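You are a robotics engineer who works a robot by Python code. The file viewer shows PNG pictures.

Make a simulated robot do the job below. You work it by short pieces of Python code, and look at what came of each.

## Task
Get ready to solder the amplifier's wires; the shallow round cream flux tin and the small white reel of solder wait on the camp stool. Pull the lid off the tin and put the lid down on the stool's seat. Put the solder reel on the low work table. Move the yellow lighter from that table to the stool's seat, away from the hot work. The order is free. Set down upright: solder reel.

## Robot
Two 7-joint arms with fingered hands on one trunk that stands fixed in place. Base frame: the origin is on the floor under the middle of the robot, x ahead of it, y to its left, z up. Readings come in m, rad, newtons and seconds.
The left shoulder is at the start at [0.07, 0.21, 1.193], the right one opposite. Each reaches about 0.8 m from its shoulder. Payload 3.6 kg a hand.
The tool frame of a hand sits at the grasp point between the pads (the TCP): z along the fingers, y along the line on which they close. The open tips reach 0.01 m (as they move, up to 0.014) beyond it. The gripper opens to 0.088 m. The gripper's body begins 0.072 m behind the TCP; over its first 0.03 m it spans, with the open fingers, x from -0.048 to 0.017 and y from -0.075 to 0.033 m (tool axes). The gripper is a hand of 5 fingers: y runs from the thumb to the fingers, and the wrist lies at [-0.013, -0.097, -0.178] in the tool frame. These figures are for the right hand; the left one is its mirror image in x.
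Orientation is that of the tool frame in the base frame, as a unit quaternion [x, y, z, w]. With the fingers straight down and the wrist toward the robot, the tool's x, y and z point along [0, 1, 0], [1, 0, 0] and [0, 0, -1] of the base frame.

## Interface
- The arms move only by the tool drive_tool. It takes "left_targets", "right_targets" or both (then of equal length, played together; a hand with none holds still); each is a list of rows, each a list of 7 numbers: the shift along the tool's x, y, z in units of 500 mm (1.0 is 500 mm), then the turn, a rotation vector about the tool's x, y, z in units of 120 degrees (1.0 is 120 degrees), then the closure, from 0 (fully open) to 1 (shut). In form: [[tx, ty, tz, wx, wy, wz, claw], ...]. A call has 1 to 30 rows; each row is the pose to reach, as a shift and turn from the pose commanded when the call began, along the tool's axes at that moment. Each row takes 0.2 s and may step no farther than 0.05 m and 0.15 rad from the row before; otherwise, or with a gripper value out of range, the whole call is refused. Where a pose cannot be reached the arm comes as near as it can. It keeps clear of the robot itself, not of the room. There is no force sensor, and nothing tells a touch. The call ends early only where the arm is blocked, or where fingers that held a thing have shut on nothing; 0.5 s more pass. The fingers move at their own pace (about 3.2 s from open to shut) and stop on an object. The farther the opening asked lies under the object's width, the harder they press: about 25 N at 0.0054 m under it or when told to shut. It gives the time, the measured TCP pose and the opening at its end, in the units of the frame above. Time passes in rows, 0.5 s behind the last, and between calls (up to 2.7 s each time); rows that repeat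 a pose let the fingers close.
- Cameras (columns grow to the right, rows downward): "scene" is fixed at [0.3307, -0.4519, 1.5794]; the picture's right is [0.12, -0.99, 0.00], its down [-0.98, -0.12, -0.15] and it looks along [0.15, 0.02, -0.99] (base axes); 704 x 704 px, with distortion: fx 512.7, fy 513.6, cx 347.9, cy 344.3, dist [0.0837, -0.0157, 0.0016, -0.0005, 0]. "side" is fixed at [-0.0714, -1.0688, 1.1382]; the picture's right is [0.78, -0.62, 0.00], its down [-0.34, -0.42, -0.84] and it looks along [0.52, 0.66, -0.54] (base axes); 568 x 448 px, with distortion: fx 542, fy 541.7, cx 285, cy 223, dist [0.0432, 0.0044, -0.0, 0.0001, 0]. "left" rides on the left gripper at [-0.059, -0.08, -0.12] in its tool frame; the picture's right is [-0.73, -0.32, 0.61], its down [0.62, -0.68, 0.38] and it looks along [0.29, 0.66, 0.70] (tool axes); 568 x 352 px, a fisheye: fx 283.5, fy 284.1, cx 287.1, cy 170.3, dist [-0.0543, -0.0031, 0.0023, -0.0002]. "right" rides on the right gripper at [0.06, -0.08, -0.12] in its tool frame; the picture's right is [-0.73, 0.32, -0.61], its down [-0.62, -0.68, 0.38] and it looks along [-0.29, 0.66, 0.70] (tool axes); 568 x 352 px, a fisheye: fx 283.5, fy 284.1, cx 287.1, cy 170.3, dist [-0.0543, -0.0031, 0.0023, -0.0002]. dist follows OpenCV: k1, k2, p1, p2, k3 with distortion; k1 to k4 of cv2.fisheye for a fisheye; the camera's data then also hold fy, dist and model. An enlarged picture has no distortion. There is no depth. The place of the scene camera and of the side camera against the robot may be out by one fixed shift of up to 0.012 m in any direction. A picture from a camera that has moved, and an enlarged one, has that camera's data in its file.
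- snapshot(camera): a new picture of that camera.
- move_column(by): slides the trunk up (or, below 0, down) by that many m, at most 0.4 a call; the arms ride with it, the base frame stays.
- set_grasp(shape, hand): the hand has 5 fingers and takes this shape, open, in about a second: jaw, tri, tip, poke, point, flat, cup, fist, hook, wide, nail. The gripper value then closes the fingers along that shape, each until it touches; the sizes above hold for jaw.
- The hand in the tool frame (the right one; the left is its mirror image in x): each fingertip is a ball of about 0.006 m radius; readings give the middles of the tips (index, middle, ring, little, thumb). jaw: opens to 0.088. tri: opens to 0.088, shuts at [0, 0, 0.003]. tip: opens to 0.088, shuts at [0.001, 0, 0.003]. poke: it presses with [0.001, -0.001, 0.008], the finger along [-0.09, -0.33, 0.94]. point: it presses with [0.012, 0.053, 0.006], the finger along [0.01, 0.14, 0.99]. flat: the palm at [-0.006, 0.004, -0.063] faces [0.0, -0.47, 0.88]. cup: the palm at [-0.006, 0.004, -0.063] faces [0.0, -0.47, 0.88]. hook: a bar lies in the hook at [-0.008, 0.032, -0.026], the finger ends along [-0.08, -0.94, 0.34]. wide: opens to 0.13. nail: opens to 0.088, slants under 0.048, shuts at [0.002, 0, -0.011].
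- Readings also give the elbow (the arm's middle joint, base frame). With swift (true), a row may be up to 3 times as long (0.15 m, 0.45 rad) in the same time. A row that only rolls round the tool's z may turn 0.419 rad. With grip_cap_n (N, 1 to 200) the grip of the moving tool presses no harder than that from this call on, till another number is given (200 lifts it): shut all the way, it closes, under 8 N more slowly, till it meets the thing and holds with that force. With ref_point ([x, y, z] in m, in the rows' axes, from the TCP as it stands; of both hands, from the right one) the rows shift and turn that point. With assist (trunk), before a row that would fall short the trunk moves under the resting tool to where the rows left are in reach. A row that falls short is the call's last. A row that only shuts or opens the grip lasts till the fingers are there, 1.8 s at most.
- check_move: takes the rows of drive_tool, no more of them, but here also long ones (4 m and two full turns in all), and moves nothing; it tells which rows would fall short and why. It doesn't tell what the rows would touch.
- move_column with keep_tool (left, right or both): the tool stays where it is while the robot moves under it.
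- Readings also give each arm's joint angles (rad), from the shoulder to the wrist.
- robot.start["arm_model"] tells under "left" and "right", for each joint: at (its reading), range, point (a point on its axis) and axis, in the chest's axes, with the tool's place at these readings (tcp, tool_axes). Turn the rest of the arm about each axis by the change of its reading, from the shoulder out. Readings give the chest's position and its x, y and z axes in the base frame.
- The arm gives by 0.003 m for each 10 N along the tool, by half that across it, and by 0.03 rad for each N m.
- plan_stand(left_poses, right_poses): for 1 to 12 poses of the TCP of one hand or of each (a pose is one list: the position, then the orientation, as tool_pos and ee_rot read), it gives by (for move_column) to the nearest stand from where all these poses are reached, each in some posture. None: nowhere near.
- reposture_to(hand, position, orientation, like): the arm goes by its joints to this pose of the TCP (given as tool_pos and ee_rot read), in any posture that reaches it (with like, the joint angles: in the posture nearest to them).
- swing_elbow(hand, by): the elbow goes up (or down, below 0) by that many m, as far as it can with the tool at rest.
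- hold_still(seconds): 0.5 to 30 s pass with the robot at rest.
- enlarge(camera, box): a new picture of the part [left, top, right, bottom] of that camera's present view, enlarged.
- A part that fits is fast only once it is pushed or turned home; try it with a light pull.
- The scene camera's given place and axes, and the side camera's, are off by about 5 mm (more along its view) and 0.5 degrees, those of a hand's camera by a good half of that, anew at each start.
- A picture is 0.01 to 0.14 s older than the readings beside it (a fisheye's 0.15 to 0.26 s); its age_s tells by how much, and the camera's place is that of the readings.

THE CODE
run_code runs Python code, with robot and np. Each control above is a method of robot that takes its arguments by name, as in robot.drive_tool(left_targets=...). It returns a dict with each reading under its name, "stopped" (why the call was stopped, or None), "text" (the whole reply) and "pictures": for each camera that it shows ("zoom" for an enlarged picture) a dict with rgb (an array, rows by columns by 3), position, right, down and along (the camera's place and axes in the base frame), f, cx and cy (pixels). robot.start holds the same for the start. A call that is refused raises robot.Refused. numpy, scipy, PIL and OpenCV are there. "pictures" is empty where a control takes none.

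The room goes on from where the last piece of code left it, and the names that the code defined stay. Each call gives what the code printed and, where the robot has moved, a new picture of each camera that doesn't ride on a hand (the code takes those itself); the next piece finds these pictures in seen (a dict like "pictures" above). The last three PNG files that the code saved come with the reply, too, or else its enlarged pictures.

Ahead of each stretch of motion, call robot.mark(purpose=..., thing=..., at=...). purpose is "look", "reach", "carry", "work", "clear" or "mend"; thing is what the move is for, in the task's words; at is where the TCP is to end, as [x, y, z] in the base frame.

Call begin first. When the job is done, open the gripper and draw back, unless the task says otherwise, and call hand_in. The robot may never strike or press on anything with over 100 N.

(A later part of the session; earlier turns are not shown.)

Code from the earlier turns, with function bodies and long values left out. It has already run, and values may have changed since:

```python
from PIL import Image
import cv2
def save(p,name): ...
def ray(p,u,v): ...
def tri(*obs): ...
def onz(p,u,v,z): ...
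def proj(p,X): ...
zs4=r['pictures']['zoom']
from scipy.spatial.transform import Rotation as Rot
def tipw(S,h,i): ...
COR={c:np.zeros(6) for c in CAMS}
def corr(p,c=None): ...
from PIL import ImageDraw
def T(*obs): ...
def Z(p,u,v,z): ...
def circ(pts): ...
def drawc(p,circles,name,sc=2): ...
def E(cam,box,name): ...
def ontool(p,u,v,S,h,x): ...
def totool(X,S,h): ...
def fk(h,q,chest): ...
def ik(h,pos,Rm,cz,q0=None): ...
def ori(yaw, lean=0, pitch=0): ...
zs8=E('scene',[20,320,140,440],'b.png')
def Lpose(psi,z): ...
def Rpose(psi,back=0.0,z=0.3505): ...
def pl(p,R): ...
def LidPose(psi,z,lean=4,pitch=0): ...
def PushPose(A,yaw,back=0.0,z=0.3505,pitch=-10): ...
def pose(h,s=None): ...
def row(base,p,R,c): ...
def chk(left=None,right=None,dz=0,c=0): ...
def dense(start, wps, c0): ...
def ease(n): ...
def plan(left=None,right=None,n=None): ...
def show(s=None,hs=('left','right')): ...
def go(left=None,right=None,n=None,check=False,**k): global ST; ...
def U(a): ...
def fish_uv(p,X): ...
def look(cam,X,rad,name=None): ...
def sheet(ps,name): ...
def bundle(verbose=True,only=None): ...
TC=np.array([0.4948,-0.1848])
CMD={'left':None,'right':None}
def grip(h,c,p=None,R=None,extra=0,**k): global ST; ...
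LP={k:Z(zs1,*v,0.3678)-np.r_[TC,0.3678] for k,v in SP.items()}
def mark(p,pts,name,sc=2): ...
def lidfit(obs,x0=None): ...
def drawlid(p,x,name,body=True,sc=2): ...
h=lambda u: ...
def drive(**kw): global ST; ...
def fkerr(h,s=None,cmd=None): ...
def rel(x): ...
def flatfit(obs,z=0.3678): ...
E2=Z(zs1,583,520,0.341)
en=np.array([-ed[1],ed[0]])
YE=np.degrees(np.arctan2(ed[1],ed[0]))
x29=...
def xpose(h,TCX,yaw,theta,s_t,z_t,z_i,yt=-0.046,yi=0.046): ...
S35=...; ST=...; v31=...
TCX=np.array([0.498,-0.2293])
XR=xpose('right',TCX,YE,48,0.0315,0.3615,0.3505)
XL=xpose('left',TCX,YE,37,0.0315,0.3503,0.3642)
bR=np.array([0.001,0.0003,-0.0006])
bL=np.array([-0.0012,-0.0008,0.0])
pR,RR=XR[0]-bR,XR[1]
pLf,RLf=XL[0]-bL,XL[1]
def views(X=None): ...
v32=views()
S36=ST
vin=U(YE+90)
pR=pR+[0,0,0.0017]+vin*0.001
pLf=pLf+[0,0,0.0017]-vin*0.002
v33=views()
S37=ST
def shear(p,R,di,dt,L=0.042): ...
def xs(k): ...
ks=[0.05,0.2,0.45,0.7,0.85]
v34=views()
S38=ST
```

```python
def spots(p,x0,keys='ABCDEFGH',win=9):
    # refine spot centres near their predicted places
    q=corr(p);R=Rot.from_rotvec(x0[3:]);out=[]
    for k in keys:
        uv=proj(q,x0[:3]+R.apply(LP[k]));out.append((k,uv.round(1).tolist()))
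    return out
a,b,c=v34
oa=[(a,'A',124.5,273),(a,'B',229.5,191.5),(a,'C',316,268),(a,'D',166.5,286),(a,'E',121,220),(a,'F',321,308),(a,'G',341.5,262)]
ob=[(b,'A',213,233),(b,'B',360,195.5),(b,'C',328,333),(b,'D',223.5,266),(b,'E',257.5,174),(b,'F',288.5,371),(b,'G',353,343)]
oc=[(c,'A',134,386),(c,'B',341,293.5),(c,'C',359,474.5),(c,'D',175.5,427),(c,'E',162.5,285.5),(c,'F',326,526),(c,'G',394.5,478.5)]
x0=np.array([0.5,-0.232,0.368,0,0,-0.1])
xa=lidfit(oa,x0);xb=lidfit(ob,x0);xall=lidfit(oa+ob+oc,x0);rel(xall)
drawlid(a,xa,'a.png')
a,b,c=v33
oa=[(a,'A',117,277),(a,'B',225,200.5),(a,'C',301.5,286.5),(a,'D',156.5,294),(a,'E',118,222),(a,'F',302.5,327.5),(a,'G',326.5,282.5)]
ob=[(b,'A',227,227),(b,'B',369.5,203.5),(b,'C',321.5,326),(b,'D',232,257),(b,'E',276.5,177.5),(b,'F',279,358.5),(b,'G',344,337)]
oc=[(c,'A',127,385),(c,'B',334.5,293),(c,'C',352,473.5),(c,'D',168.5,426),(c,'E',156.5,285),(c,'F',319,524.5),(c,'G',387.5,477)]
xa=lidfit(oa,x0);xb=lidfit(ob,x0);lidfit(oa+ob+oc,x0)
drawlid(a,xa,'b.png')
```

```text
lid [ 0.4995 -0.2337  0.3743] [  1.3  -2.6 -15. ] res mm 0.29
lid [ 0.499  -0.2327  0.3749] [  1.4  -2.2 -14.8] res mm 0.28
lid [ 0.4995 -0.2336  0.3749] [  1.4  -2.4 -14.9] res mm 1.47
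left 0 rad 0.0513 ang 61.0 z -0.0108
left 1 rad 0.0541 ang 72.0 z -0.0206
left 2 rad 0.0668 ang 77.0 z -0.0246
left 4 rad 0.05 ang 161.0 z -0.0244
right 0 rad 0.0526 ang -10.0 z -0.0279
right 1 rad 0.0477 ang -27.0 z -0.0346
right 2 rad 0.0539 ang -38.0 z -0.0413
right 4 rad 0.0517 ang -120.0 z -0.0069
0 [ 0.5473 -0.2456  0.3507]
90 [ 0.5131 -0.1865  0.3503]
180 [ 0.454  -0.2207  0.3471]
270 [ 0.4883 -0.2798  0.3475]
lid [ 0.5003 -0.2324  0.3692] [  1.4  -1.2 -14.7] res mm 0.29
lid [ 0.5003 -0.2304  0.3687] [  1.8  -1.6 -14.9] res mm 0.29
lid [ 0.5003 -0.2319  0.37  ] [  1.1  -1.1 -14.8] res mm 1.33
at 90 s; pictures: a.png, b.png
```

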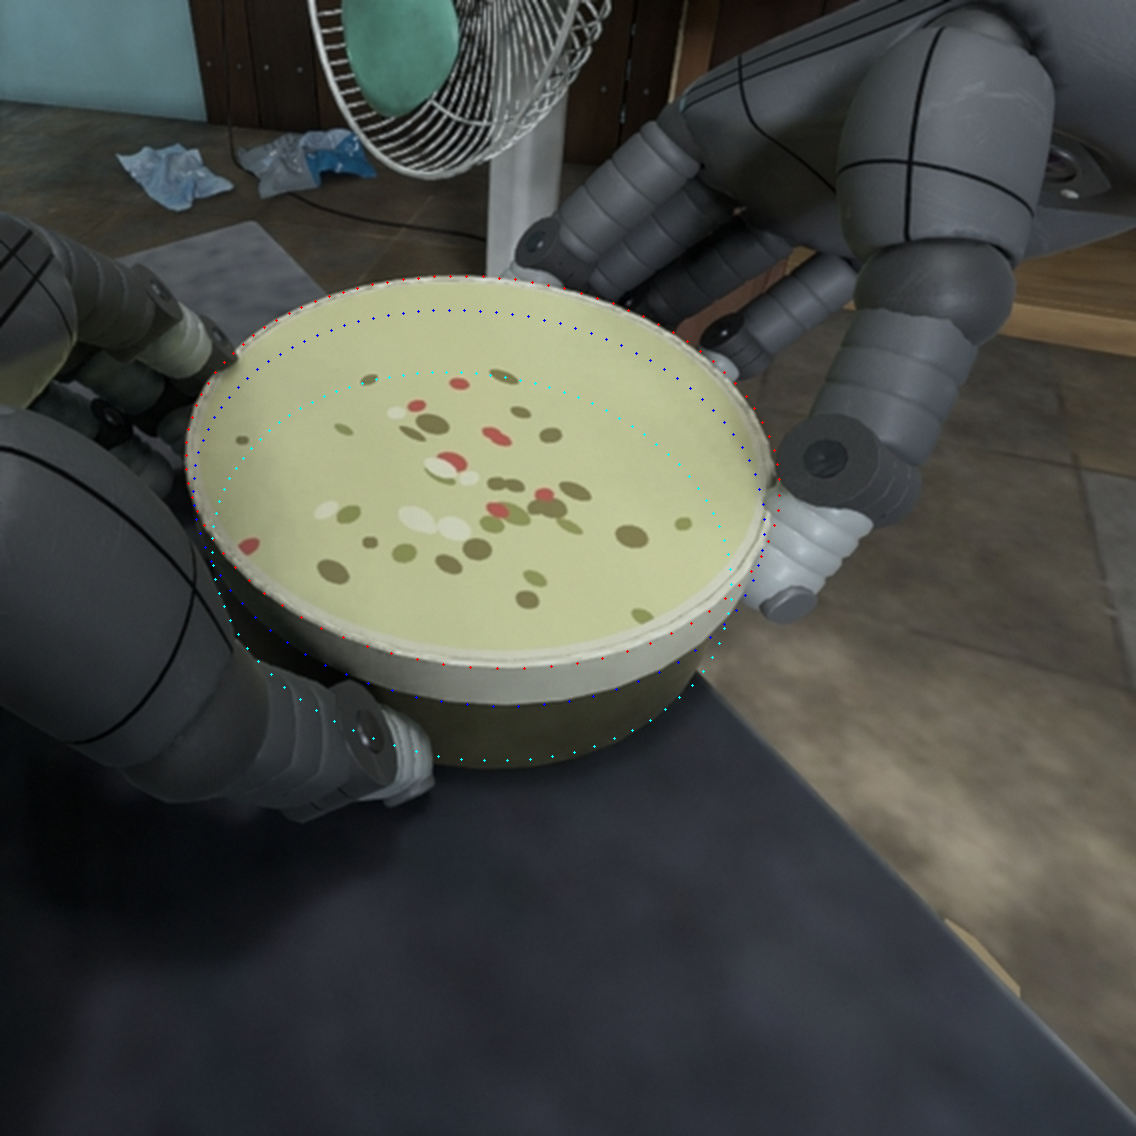

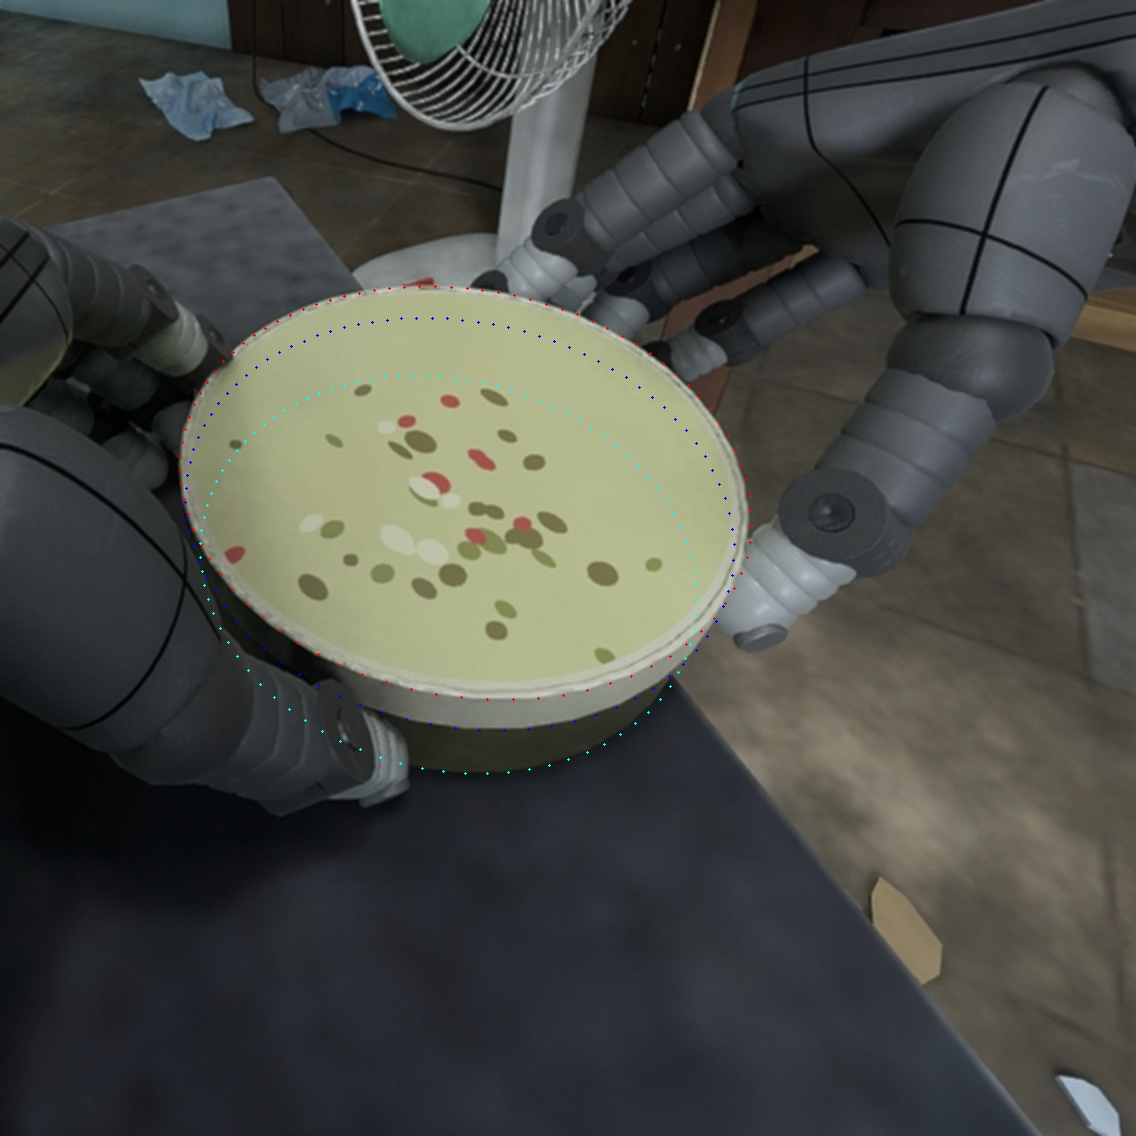

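```python
import inspect
print(ST['text'])
views()
```

```text
clock: 90.0
left_tool_pos: [0.4947, -0.1976, 0.3587]
left_ee_rot: [0.656, 0.68, -0.131, 0.3]
left_opening: 0.0629
left_shape: wide
left_fingertips: [[-0.002, 0.0416, 0.0032], [0.0107, 0.0346, 0.0045], [0.0239, 0.0374, 0.0001], [0.0359, 0.0388, -0.011], [-0.0022, -0.0374, 0.0035]]
left_joint angles: [0.681, -0.044, -1.489, 1.185, -0.36, -0.817, 2.101]
left_elbow: [0.2637, 0.1689, 0.5561]
right_tool_pos: [0.5026, -0.2635, 0.3601]
right_ee_rot: [0.651, 0.635, 0.172, -0.378]
right_opening: 0.0674
right_shape: wide
right_fingertips: [[0.0041, 0.0479, 0.0018], [-0.0098, 0.0373, 0.0026], [-0.0226, 0.0359, 0.0001], [-0.0362, 0.0376, -0.0112], [-0.006, -0.0395, 0.0015]]
right_joint angles: [0.752, 0.969, -1.304, 1.229, 2.271, -0.627, -0.152]
right_elbow: [0.2118, -0.4506, 0.6537]
left joints allow a turn about the tool's z of: [0.873, -0.524]
right joints allow a turn about the tool's z of: [1.92, -0.698]
trunk travel left (down, up): [-0.328, 0.612]
chest position: [0.0016, -0.0005, 0.7922]
chest axes: [[1.0, -0.0001, -0.0023], [0.0001, 1.0, 0.0016], [0.0023, -0.0016, 1.0]]
at 90 s; pictures: a.png, b.png, c.png
```

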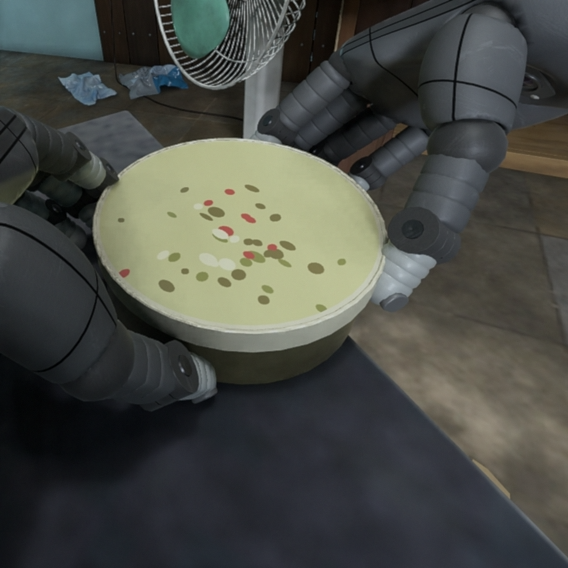

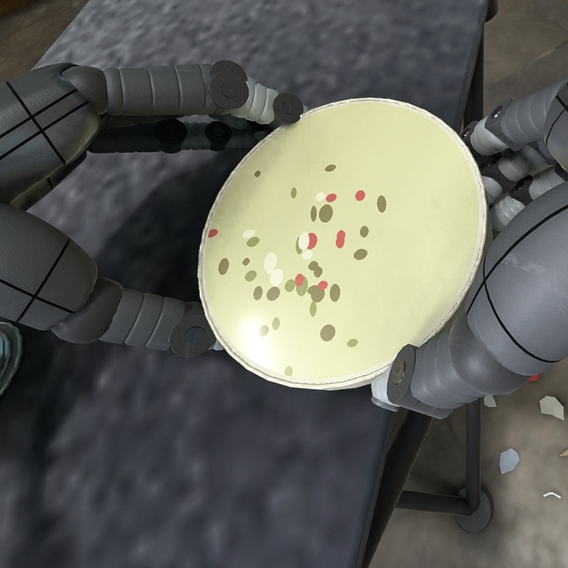

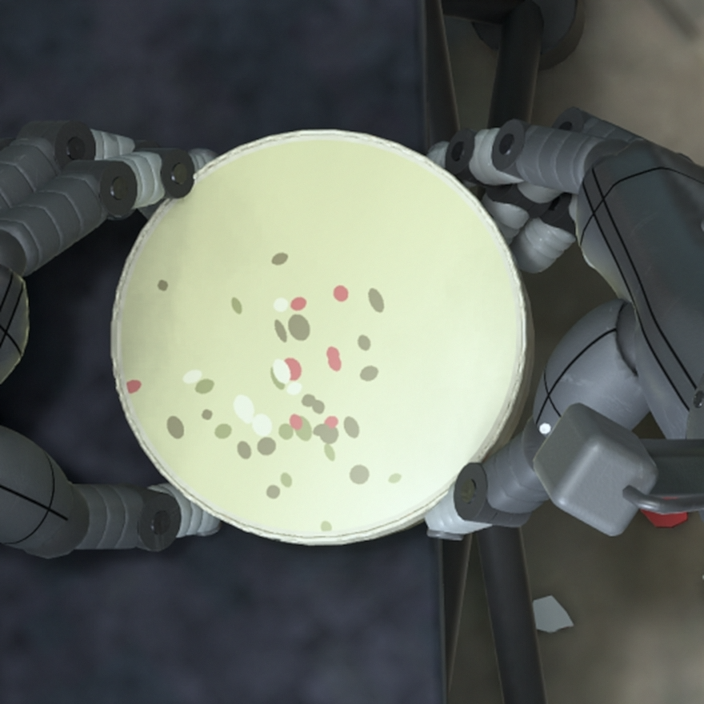

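```python
C=np.array([0.4995,-0.2336])
def report(C=C,S=None):
    S=S or ST
    for h in('left','right'):
        p=np.array(S[h+'_tool_pos']);R=Rot.from_quat(S[h+'_ee_rot']).as_matrix()
        if CMD[h] is not None:
            pc,Rc=CMD[h]
            d=Rc.T@(p-pc);F=Rc@(d/np.array([0.00015,0.00015,0.0003]))
            w=Rot.from_matrix(R@Rc.T).as_rotvec()
            print(h,'defl world mm',np.round((p-pc)*1e3,1),'tool',np.round(d*1e3,1),'F on hand',np.round(F,1),'rot world',np.round(w,3),'tool',np.round(Rc.T@w,3))
        for i,nm in enumerate(['index','middle','ring','little','thumb']):
            t=tipw(S,h,i);v=t[:2]-C
            print('   ',nm,np.round(t,4),'r',round(np.linalg.norm(v),4),'az',round(np.degrees(np.arctan2(v[1],v[0])),1),'inside edge',round((t[:2]-np.array(E2)[:2])@np.array(en)[:2],4),'tool',S[h+'_fingertips'][i])
report()
print(pLf,pR)
print(xs(0.85))
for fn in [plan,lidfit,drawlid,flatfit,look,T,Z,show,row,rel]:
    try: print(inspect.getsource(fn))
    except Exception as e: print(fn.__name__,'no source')
print(LP)
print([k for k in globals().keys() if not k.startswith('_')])
```

```text
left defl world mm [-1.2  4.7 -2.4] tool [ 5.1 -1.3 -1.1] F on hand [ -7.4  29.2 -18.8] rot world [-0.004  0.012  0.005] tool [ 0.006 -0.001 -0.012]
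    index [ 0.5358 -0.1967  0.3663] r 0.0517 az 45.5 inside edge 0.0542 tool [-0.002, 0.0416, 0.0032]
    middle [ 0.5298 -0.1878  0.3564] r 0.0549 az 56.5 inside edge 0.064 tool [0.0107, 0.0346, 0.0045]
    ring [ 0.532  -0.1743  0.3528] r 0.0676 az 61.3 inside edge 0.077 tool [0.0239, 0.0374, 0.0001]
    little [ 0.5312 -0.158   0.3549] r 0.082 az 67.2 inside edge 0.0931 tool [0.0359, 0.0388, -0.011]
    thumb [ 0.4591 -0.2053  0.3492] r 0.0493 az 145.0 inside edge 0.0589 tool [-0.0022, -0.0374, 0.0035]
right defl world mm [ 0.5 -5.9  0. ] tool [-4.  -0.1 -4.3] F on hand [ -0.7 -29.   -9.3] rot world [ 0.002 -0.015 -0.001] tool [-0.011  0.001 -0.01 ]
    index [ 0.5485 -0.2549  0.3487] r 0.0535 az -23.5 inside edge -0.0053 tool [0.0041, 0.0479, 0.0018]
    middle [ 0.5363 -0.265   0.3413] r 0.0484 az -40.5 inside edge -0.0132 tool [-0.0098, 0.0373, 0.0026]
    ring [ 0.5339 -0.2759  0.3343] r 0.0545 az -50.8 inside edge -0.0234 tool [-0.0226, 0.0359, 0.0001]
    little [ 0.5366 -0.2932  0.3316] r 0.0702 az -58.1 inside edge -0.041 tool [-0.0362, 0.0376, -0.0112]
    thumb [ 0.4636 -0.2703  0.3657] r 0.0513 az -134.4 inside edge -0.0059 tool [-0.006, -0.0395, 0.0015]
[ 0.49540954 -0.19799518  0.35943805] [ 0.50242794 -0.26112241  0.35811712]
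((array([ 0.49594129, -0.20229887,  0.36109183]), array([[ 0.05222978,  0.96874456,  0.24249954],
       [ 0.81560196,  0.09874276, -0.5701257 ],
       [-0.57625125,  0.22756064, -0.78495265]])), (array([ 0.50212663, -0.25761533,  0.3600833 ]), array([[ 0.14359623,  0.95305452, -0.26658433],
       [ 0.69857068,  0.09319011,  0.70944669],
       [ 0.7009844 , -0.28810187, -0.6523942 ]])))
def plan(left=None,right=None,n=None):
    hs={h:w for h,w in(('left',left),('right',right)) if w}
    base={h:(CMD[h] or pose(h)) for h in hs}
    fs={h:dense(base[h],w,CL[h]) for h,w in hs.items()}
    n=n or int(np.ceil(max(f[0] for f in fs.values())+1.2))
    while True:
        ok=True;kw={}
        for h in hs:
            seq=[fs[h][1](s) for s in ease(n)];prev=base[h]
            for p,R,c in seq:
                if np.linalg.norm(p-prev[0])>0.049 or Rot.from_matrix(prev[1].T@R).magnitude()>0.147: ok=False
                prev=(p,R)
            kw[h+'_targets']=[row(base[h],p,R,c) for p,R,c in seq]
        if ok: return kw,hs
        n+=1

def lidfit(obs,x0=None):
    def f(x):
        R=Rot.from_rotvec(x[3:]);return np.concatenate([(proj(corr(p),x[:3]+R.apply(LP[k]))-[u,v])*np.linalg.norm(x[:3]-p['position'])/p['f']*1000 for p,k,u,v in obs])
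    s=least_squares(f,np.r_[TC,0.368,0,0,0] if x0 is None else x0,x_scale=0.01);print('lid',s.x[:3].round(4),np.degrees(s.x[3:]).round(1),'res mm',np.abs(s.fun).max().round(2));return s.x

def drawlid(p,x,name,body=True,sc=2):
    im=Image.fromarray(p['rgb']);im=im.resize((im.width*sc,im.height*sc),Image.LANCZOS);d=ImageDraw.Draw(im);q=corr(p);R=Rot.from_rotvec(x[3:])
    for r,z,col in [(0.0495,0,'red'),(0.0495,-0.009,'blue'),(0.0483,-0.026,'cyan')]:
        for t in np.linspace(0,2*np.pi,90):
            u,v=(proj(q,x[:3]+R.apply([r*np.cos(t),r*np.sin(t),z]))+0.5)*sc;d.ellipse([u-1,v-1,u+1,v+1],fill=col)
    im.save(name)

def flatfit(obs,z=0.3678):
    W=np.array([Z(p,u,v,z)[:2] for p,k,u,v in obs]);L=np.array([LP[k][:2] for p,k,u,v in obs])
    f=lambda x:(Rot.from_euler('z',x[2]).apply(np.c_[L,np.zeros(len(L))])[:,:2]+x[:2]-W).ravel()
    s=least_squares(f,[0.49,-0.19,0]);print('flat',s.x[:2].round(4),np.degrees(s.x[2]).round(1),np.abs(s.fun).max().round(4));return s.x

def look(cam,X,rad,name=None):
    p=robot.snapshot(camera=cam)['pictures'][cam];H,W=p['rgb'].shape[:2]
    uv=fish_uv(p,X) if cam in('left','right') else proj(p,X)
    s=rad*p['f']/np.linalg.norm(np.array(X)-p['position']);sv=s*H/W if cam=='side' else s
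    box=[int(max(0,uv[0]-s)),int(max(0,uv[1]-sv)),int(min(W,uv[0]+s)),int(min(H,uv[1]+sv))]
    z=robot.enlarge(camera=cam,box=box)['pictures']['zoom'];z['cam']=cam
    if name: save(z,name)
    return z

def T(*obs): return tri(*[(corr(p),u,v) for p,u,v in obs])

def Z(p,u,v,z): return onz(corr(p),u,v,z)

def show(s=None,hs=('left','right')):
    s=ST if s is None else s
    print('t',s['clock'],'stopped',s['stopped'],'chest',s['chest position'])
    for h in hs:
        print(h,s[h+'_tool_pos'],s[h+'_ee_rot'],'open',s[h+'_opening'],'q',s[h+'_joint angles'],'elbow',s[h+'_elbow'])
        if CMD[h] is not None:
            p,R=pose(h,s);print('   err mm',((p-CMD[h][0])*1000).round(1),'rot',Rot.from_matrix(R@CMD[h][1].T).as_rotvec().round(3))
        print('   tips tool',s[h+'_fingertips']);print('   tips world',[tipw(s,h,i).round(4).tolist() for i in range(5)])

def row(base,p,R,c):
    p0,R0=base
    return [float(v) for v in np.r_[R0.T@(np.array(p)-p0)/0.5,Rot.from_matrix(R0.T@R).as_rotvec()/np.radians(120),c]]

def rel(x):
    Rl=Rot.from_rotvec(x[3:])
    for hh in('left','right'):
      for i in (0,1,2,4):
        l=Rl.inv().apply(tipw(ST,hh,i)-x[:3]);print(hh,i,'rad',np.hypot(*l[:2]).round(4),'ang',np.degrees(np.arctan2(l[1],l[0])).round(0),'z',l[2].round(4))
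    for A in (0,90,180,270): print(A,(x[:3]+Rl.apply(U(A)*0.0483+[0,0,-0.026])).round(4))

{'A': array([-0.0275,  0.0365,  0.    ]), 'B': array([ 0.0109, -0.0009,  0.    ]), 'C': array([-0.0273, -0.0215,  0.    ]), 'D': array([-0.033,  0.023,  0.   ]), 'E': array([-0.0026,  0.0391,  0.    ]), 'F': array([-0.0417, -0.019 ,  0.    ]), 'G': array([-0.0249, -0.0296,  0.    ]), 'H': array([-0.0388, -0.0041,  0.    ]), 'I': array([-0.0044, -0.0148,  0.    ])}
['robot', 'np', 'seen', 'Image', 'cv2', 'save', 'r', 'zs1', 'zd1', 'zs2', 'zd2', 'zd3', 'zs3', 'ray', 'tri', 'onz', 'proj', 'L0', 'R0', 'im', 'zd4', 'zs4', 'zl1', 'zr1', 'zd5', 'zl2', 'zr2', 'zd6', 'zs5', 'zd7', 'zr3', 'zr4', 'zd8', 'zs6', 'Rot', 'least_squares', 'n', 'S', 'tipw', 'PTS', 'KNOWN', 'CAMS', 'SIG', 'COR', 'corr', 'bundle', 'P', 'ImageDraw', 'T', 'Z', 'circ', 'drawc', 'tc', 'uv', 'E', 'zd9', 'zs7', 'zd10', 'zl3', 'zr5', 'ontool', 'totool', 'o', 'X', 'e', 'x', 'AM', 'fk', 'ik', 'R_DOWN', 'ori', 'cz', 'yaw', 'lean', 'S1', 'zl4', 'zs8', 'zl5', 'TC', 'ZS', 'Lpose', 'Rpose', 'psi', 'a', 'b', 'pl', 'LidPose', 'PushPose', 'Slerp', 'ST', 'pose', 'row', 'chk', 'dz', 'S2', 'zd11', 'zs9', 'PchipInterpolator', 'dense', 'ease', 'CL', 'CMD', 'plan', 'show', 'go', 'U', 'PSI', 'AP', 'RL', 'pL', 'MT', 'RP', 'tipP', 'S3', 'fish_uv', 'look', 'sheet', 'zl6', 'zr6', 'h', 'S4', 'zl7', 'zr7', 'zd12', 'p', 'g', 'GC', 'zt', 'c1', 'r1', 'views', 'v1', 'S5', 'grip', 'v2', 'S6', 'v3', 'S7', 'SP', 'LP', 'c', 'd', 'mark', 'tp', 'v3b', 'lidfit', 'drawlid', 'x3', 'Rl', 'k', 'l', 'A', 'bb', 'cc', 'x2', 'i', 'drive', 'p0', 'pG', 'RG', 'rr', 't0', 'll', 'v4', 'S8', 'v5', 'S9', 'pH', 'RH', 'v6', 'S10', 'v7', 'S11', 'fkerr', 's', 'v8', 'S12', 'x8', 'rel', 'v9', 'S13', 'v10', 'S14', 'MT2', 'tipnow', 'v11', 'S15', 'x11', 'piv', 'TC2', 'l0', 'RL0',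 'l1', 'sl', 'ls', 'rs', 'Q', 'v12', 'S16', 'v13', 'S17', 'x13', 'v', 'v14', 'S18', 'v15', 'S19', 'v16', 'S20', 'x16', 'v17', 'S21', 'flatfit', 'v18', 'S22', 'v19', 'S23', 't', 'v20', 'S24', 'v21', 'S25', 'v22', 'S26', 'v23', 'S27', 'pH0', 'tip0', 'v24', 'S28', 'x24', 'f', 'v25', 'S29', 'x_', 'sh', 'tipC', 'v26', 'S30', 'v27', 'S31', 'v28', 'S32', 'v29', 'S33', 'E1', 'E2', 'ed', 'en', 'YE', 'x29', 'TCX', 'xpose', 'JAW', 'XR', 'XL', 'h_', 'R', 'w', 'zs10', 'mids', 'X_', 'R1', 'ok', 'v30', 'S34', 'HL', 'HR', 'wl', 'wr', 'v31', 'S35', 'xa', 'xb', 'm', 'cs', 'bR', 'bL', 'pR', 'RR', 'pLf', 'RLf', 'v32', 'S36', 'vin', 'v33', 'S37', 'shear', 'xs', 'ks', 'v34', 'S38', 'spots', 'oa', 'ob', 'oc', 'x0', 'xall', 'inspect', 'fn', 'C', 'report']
at 90 s; pictures: none, as the robot has not moved
```

```python
print(xall);rel(xall)
for S_ in (S36,S37,S38):
    print(S_['clock'])
    for h in('left','right'):
        print(h,S_[h+'_tool_pos'],S_[h+'_ee_rot'],S_[h+'_fingertips'],[tipw(S_,h,i).round(4).tolist() for i in (0,1,4)])
ims=[]
for cam in('left','right','scene'):
    rowi=[]
    for h,i in(('left',0),('left',4),('right',0),('right',4)):
        t=tipw(ST,h,i);z=look(cam,t,0.02 if cam!='scene' else 0.03)
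        im=Image.fromarray(z['rgb']).copy();d=ImageDraw.Draw(im);u,v=proj(corr(z),t);rp=0.006*z['f']/np.linalg.norm(t-z['position'])
        d.ellipse([u-rp,v-rp,u+rp,v+rp],outline='red')
        rowi.append(np.array(im.resize((420,420))))
    ims.append(np.hstack(rowi))
Image.fromarray(np.vstack(ims)).save('a.png')
zz=look('side',np.r_[C,0.36],0.09,'b.png')
```

```text
[ 0.4995279  -0.23361422  0.37488554  0.02407817 -0.04157547 -0.25995299]
left 0 rad 0.0513 ang 61.0 z -0.0108
left 1 rad 0.0541 ang 72.0 z -0.0206
left 2 rad 0.0668 ang 77.0 z -0.0246
left 4 rad 0.05 ang 161.0 z -0.0244
right 0 rad 0.0526 ang -10.0 z -0.0279
right 1 rad 0.0477 ang -27.0 z -0.0346
right 2 rad 0.0539 ang -38.0 z -0.0413
right 4 rad 0.0517 ang -120.0 z -0.0069
0 [ 0.5473 -0.2456  0.3507]
90 [ 0.5131 -0.1865  0.3503]
180 [ 0.454  -0.2207  0.3471]
270 [ 0.4883 -0.2798  0.3475]
86.6
left [0.4947, -0.1948, 0.3552] [0.625, 0.709, -0.158, 0.286] [[-0.0048, 0.052, 0.0009], [0.0096, 0.0524, 0.0018], [0.0232, 0.0517, -0.0006], [0.0354, 0.0498, -0.0173], [0.0003, -0.0532, -0.0003]] [[0.5459, -0.1904, 0.3643], [0.5457, -0.1794, 0.355], [0.4427, -0.2034, 0.3482]]
right [0.502, -0.2625, 0.3545] [0.607, 0.679, 0.209, -0.356] [[0.0047, 0.0488, 0.0033], [-0.0091, 0.0525, 0.0022], [-0.023, 0.0537, -0.0007], [-0.0355, 0.0487, -0.0167], [-0.0006, -0.0517, 0.0004]] [[0.5487, -0.2484, 0.3485], [0.5527, -0.2578, 0.3386], [0.4516, -0.2717, 0.3615]]
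88.4
left [0.4953, -0.1972, 0.3576] [0.624, 0.712, -0.158, 0.281] [[-0.0048, 0.0406, 0.0032], [0.0085, 0.0342, 0.0037], [0.0231, 0.0369, 0.0002], [0.0359, 0.0388, -0.011], [0.0009, -0.037, 0.0031]] [[0.5359, -0.1959, 0.363], [0.5289, -0.1867, 0.3539], [0.4597, -0.2046, 0.35]]
right [0.5034, -0.2635, 0.3595] [0.611, 0.677, 0.211, -0.352] [[0.005, 0.0469, 0.0023], [-0.01, 0.0398, 0.0034], [-0.0226, 0.0359, 0.0001], [-0.0362, 0.0376, -0.0112], [-0.0013, -0.0379, 0.0032]] [[0.5486, -0.2508, 0.3549], [0.5415, -0.2613, 0.3442], [0.4657, -0.2683, 0.3619]]
90.0
left [0.4947, -0.1976, 0.3587] [0.656, 0.68, -0.131, 0.3] [[-0.002, 0.0416, 0.0032], [0.0107, 0.0346, 0.0045], [0.0239, 0.0374, 0.0001], [0.0359, 0.0388, -0.011], [-0.0022, -0.0374, 0.0035]] [[0.5358, -0.1967, 0.3663], [0.5298, -0.1878, 0.3564], [0.4591, -0.2053, 0.3492]]
right [0.5026, -0.2635, 0.3601] [0.651, 0.635, 0.172, -0.378] [[0.0041, 0.0479, 0.0018], [-0.0098, 0.0373, 0.0026], [-0.0226, 0.0359, 0.0001], [-0.0362, 0.0376, -0.0112], [-0.006, -0.0395, 0.0015]] [[0.5485, -0.2549, 0.3487], [0.5363, -0.265, 0.3413], [0.4636, -0.2703, 0.3657]]
at 90 s; pictures: a.png, b.png
```

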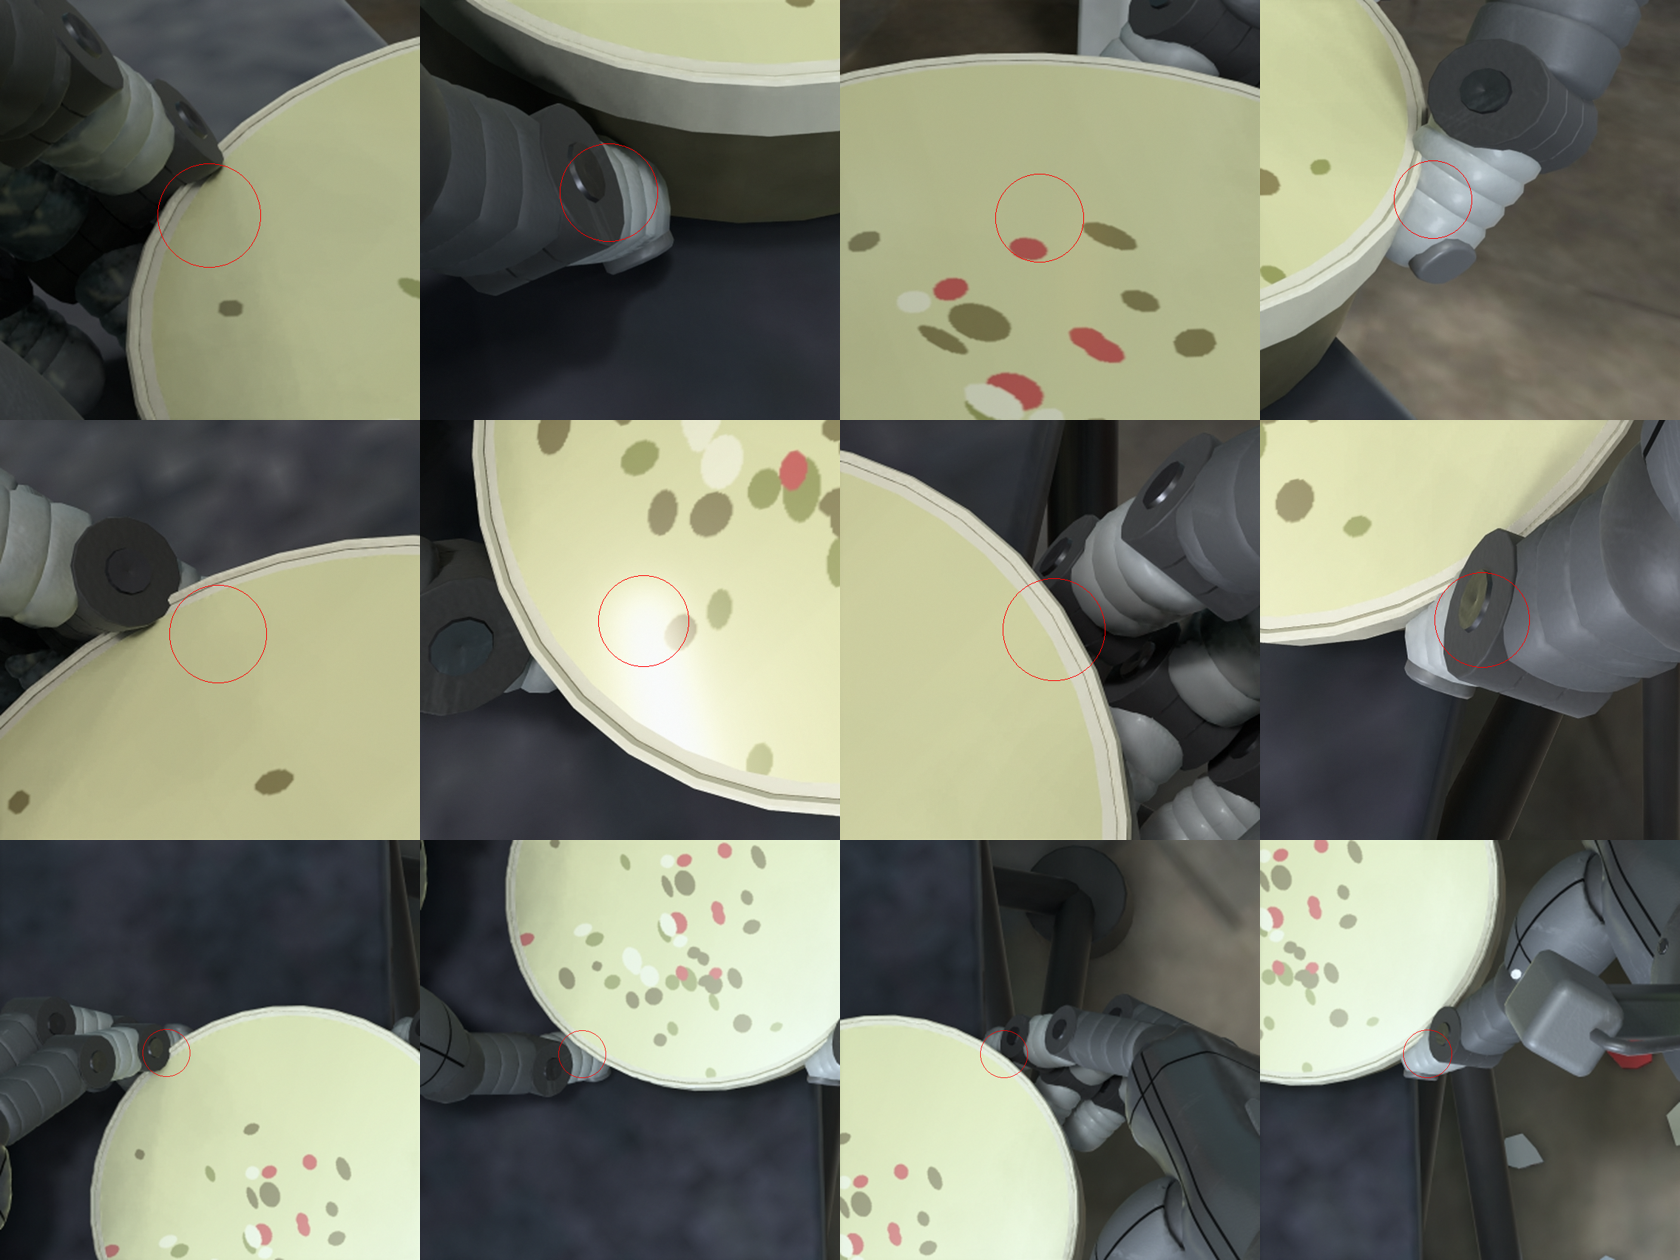

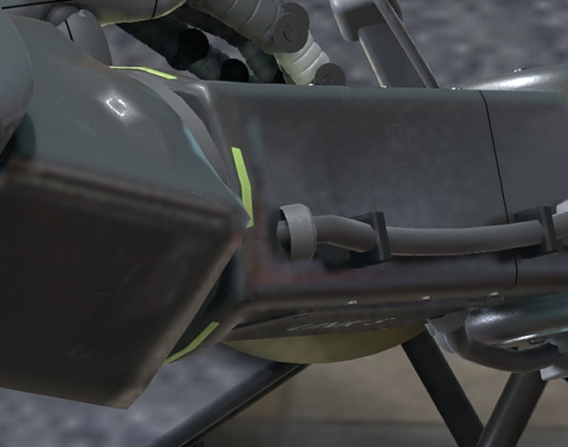

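```python
def crop_tip(z,S,h,i,rad=0.02,sz=400):
    t=tipw(S,h,i);u,v=proj(corr(z),t);s=z['f']/np.linalg.norm(t-z['position'])
    im=Image.fromarray(z['rgb']).crop([int(u-rad*s),int(v-rad*s),int(u+rad*s),int(v+rad*s)]).resize((sz,sz),Image.LANCZOS)
    d=ImageDraw.Draw(im);rp=0.006/rad*sz/2;d.ellipse([sz/2-rp,sz/2-rp,sz/2+rp,sz/2+rp],outline='red');return np.array(im)
rows_=[]
for vv,SS in((v31,S35),(v32,S36),(v33,S37),(v34,S38)):
    rows_.append(np.hstack([crop_tip(vv[0],SS,'left',4),crop_tip(vv[1],SS,'right',4),crop_tip(vv[0],SS,'right',4),crop_tip(vv[1],SS,'left',4)]))
Image.fromarray(np.vstack(rows_)).save('a.png')
print(COR)
```

```text
{'scene': array([ 0.0009496 ,  0.00117029, -0.00893772,  0.00015873,  0.00966072,
        0.00151193]), 'side': array([-0.00046053, -0.00233089,  0.00624926, -0.00200227, -0.00592361,
       -0.00298001]), 'left': array([ 0.00023795, -0.00042693, -0.00085008,  0.00074306,  0.00192893,
       -0.00573484]), 'right': array([-0.00011018,  0.00040014,  0.00360226, -0.00016932, -0.00081882,
        0.0030568 ])}
at 90 s; pictures: a.png
```

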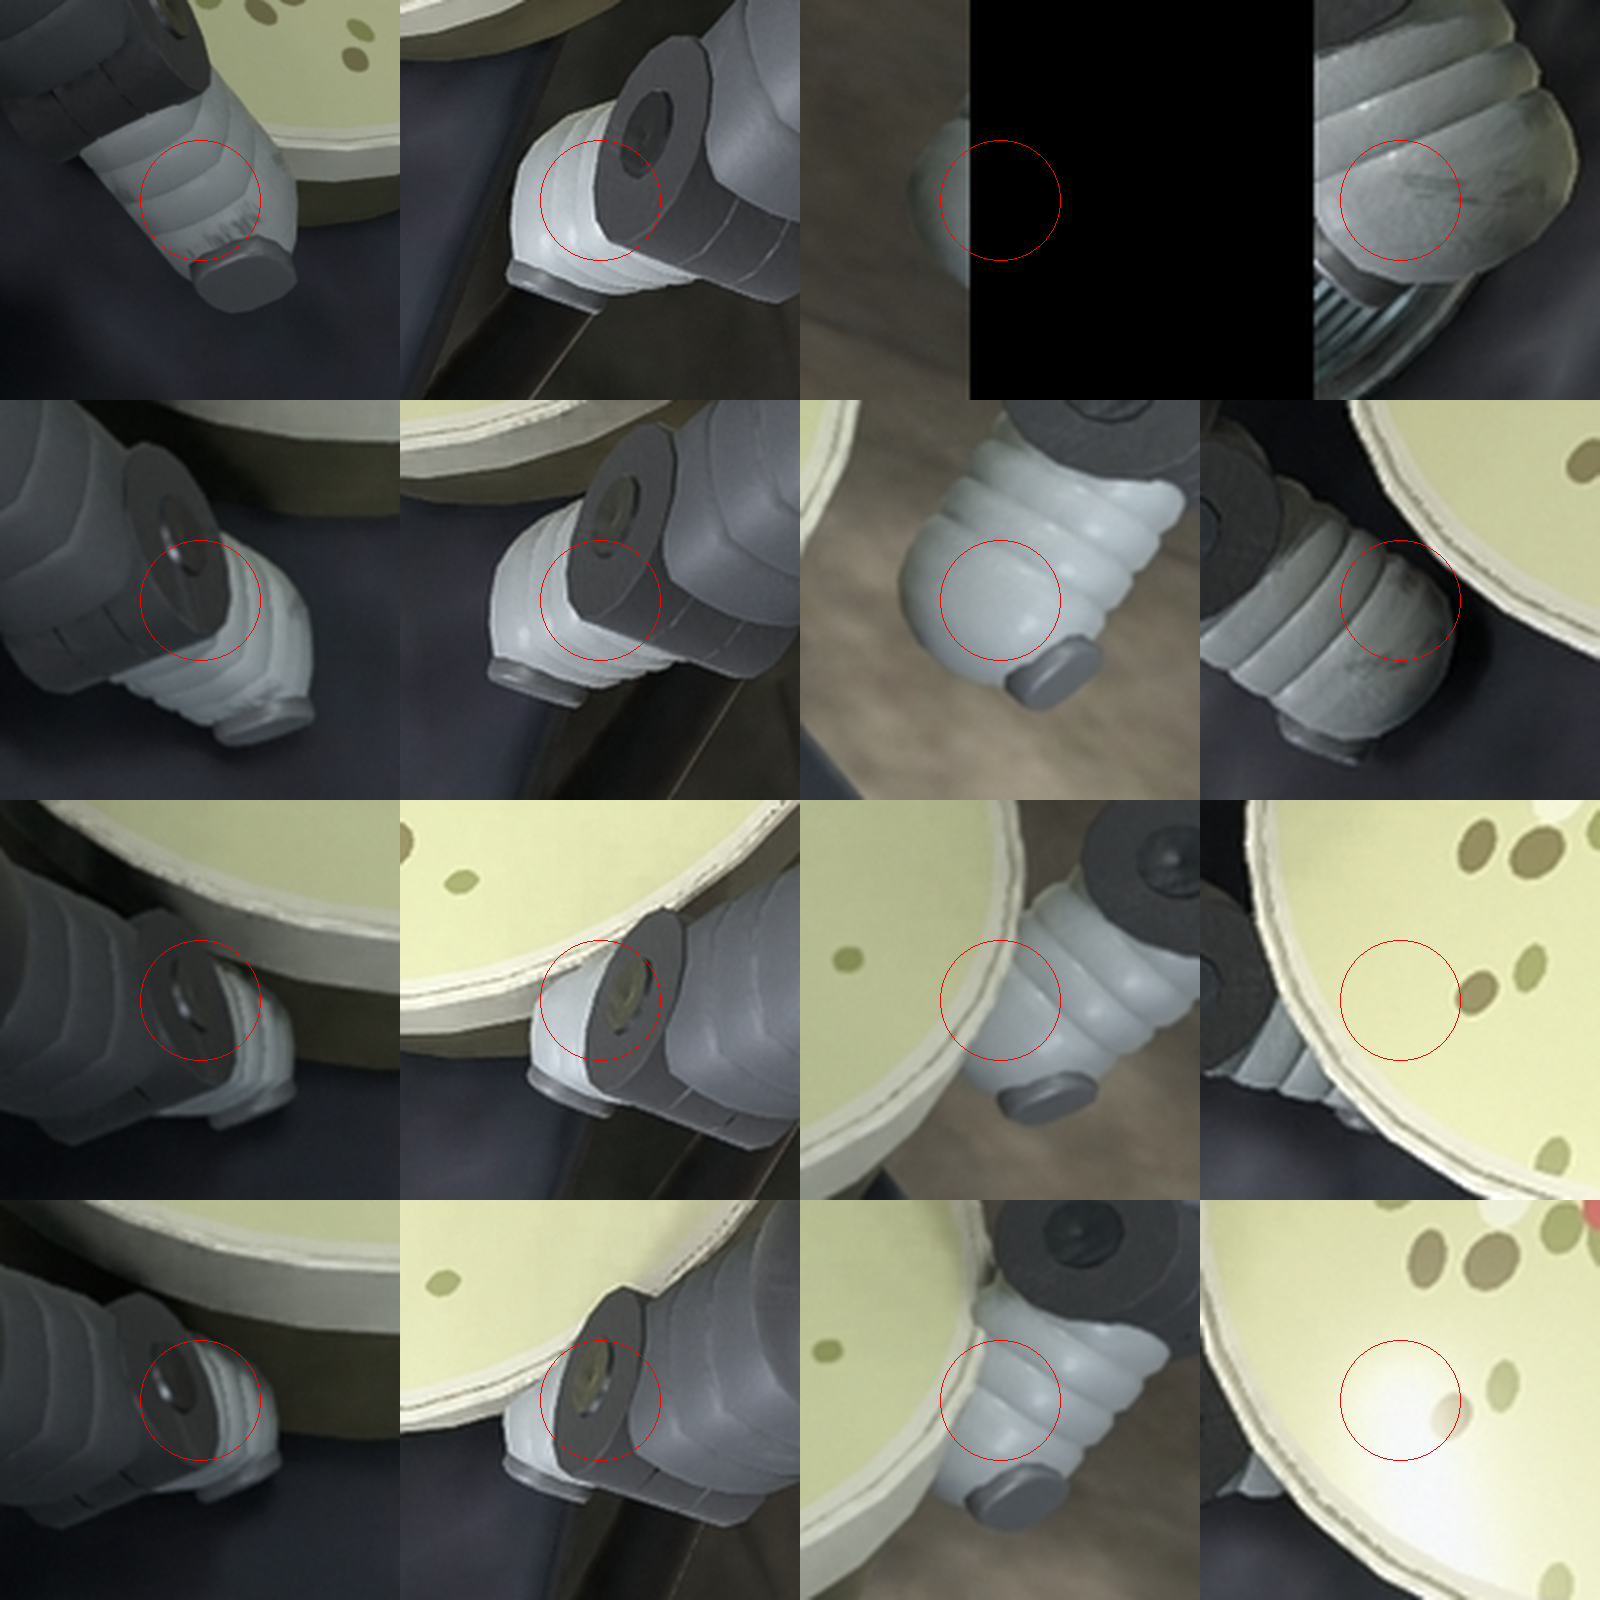

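```python
print(xa,xb,x29)
save(v31[2],'a.png');save(v33[0],'b.png');save(v32[0],'c.png')
```

```text
[ 0.50032608 -0.23237462  0.36917268  0.02400029 -0.02178216 -0.25733116] [ 0.50025484 -0.23043212  0.36871485  0.0307584  -0.02851864 -0.25922646] [ 0.49830175 -0.19142477  0.37095463 -0.05902735  0.00601342 -0.2998524 ]
at 90 s; pictures: a.png, b.png, c.png
```

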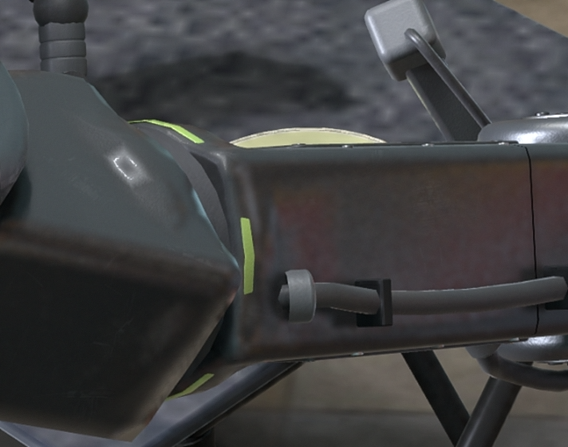

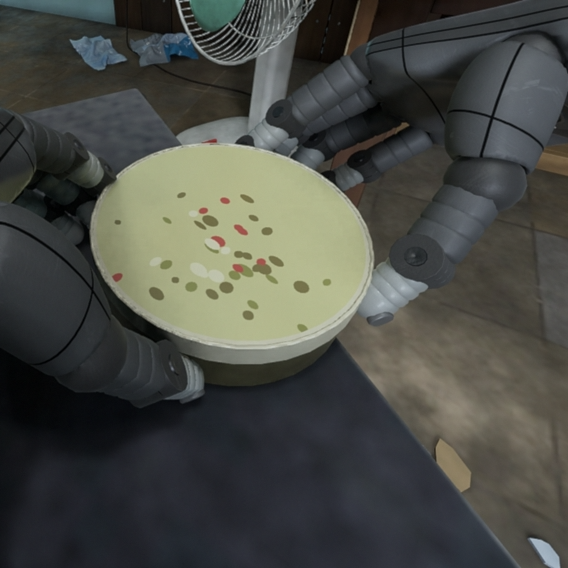

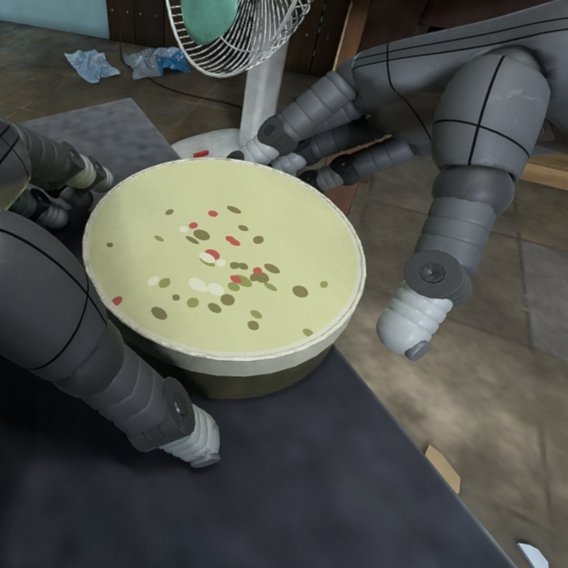

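```python
from scipy import ndimage as ndi
GS=0.00025;gN=441;gx=(np.arange(gN)-gN//2)*GS;GX,GY=np.meshgrid(gx,gx);GR=np.hypot(GX,GY)
def projN(q,X):
    d=X-q['position'];w=d@q['along'];return q['cx']+q['f']*(d@q['right'])/w,q['cy']+q['f']*(d@q['down'])/w
def rect(p,x):
    R=Rot.from_rotvec(x[3:]).as_matrix();X=x[:3]+np.stack([GX,GY,0*GX],-1)@R.T
    u,v=projN(corr(p),X);return cv2.remap(p['rgb'],u.astype('f4'),v.astype('f4'),cv2.INTER_CUBIC)
xs0=np.r_[TC,0.3678,0,0,0]
ims=[rect(zs4,xs0),rect(zs8,xs0),rect(v34[0],xall),rect(v34[1],xall),rect(v34[2],xall),rect(v32[1],xa)]
for im in ims: cv2.circle(im,(220,220),198,(255,0,0),1)
Image.fromarray(np.vstack([np.hstack(ims[:3]),np.hstack(ims[3:])])).save('a.png')
```

```text
at 90 s; pictures: a.png
```

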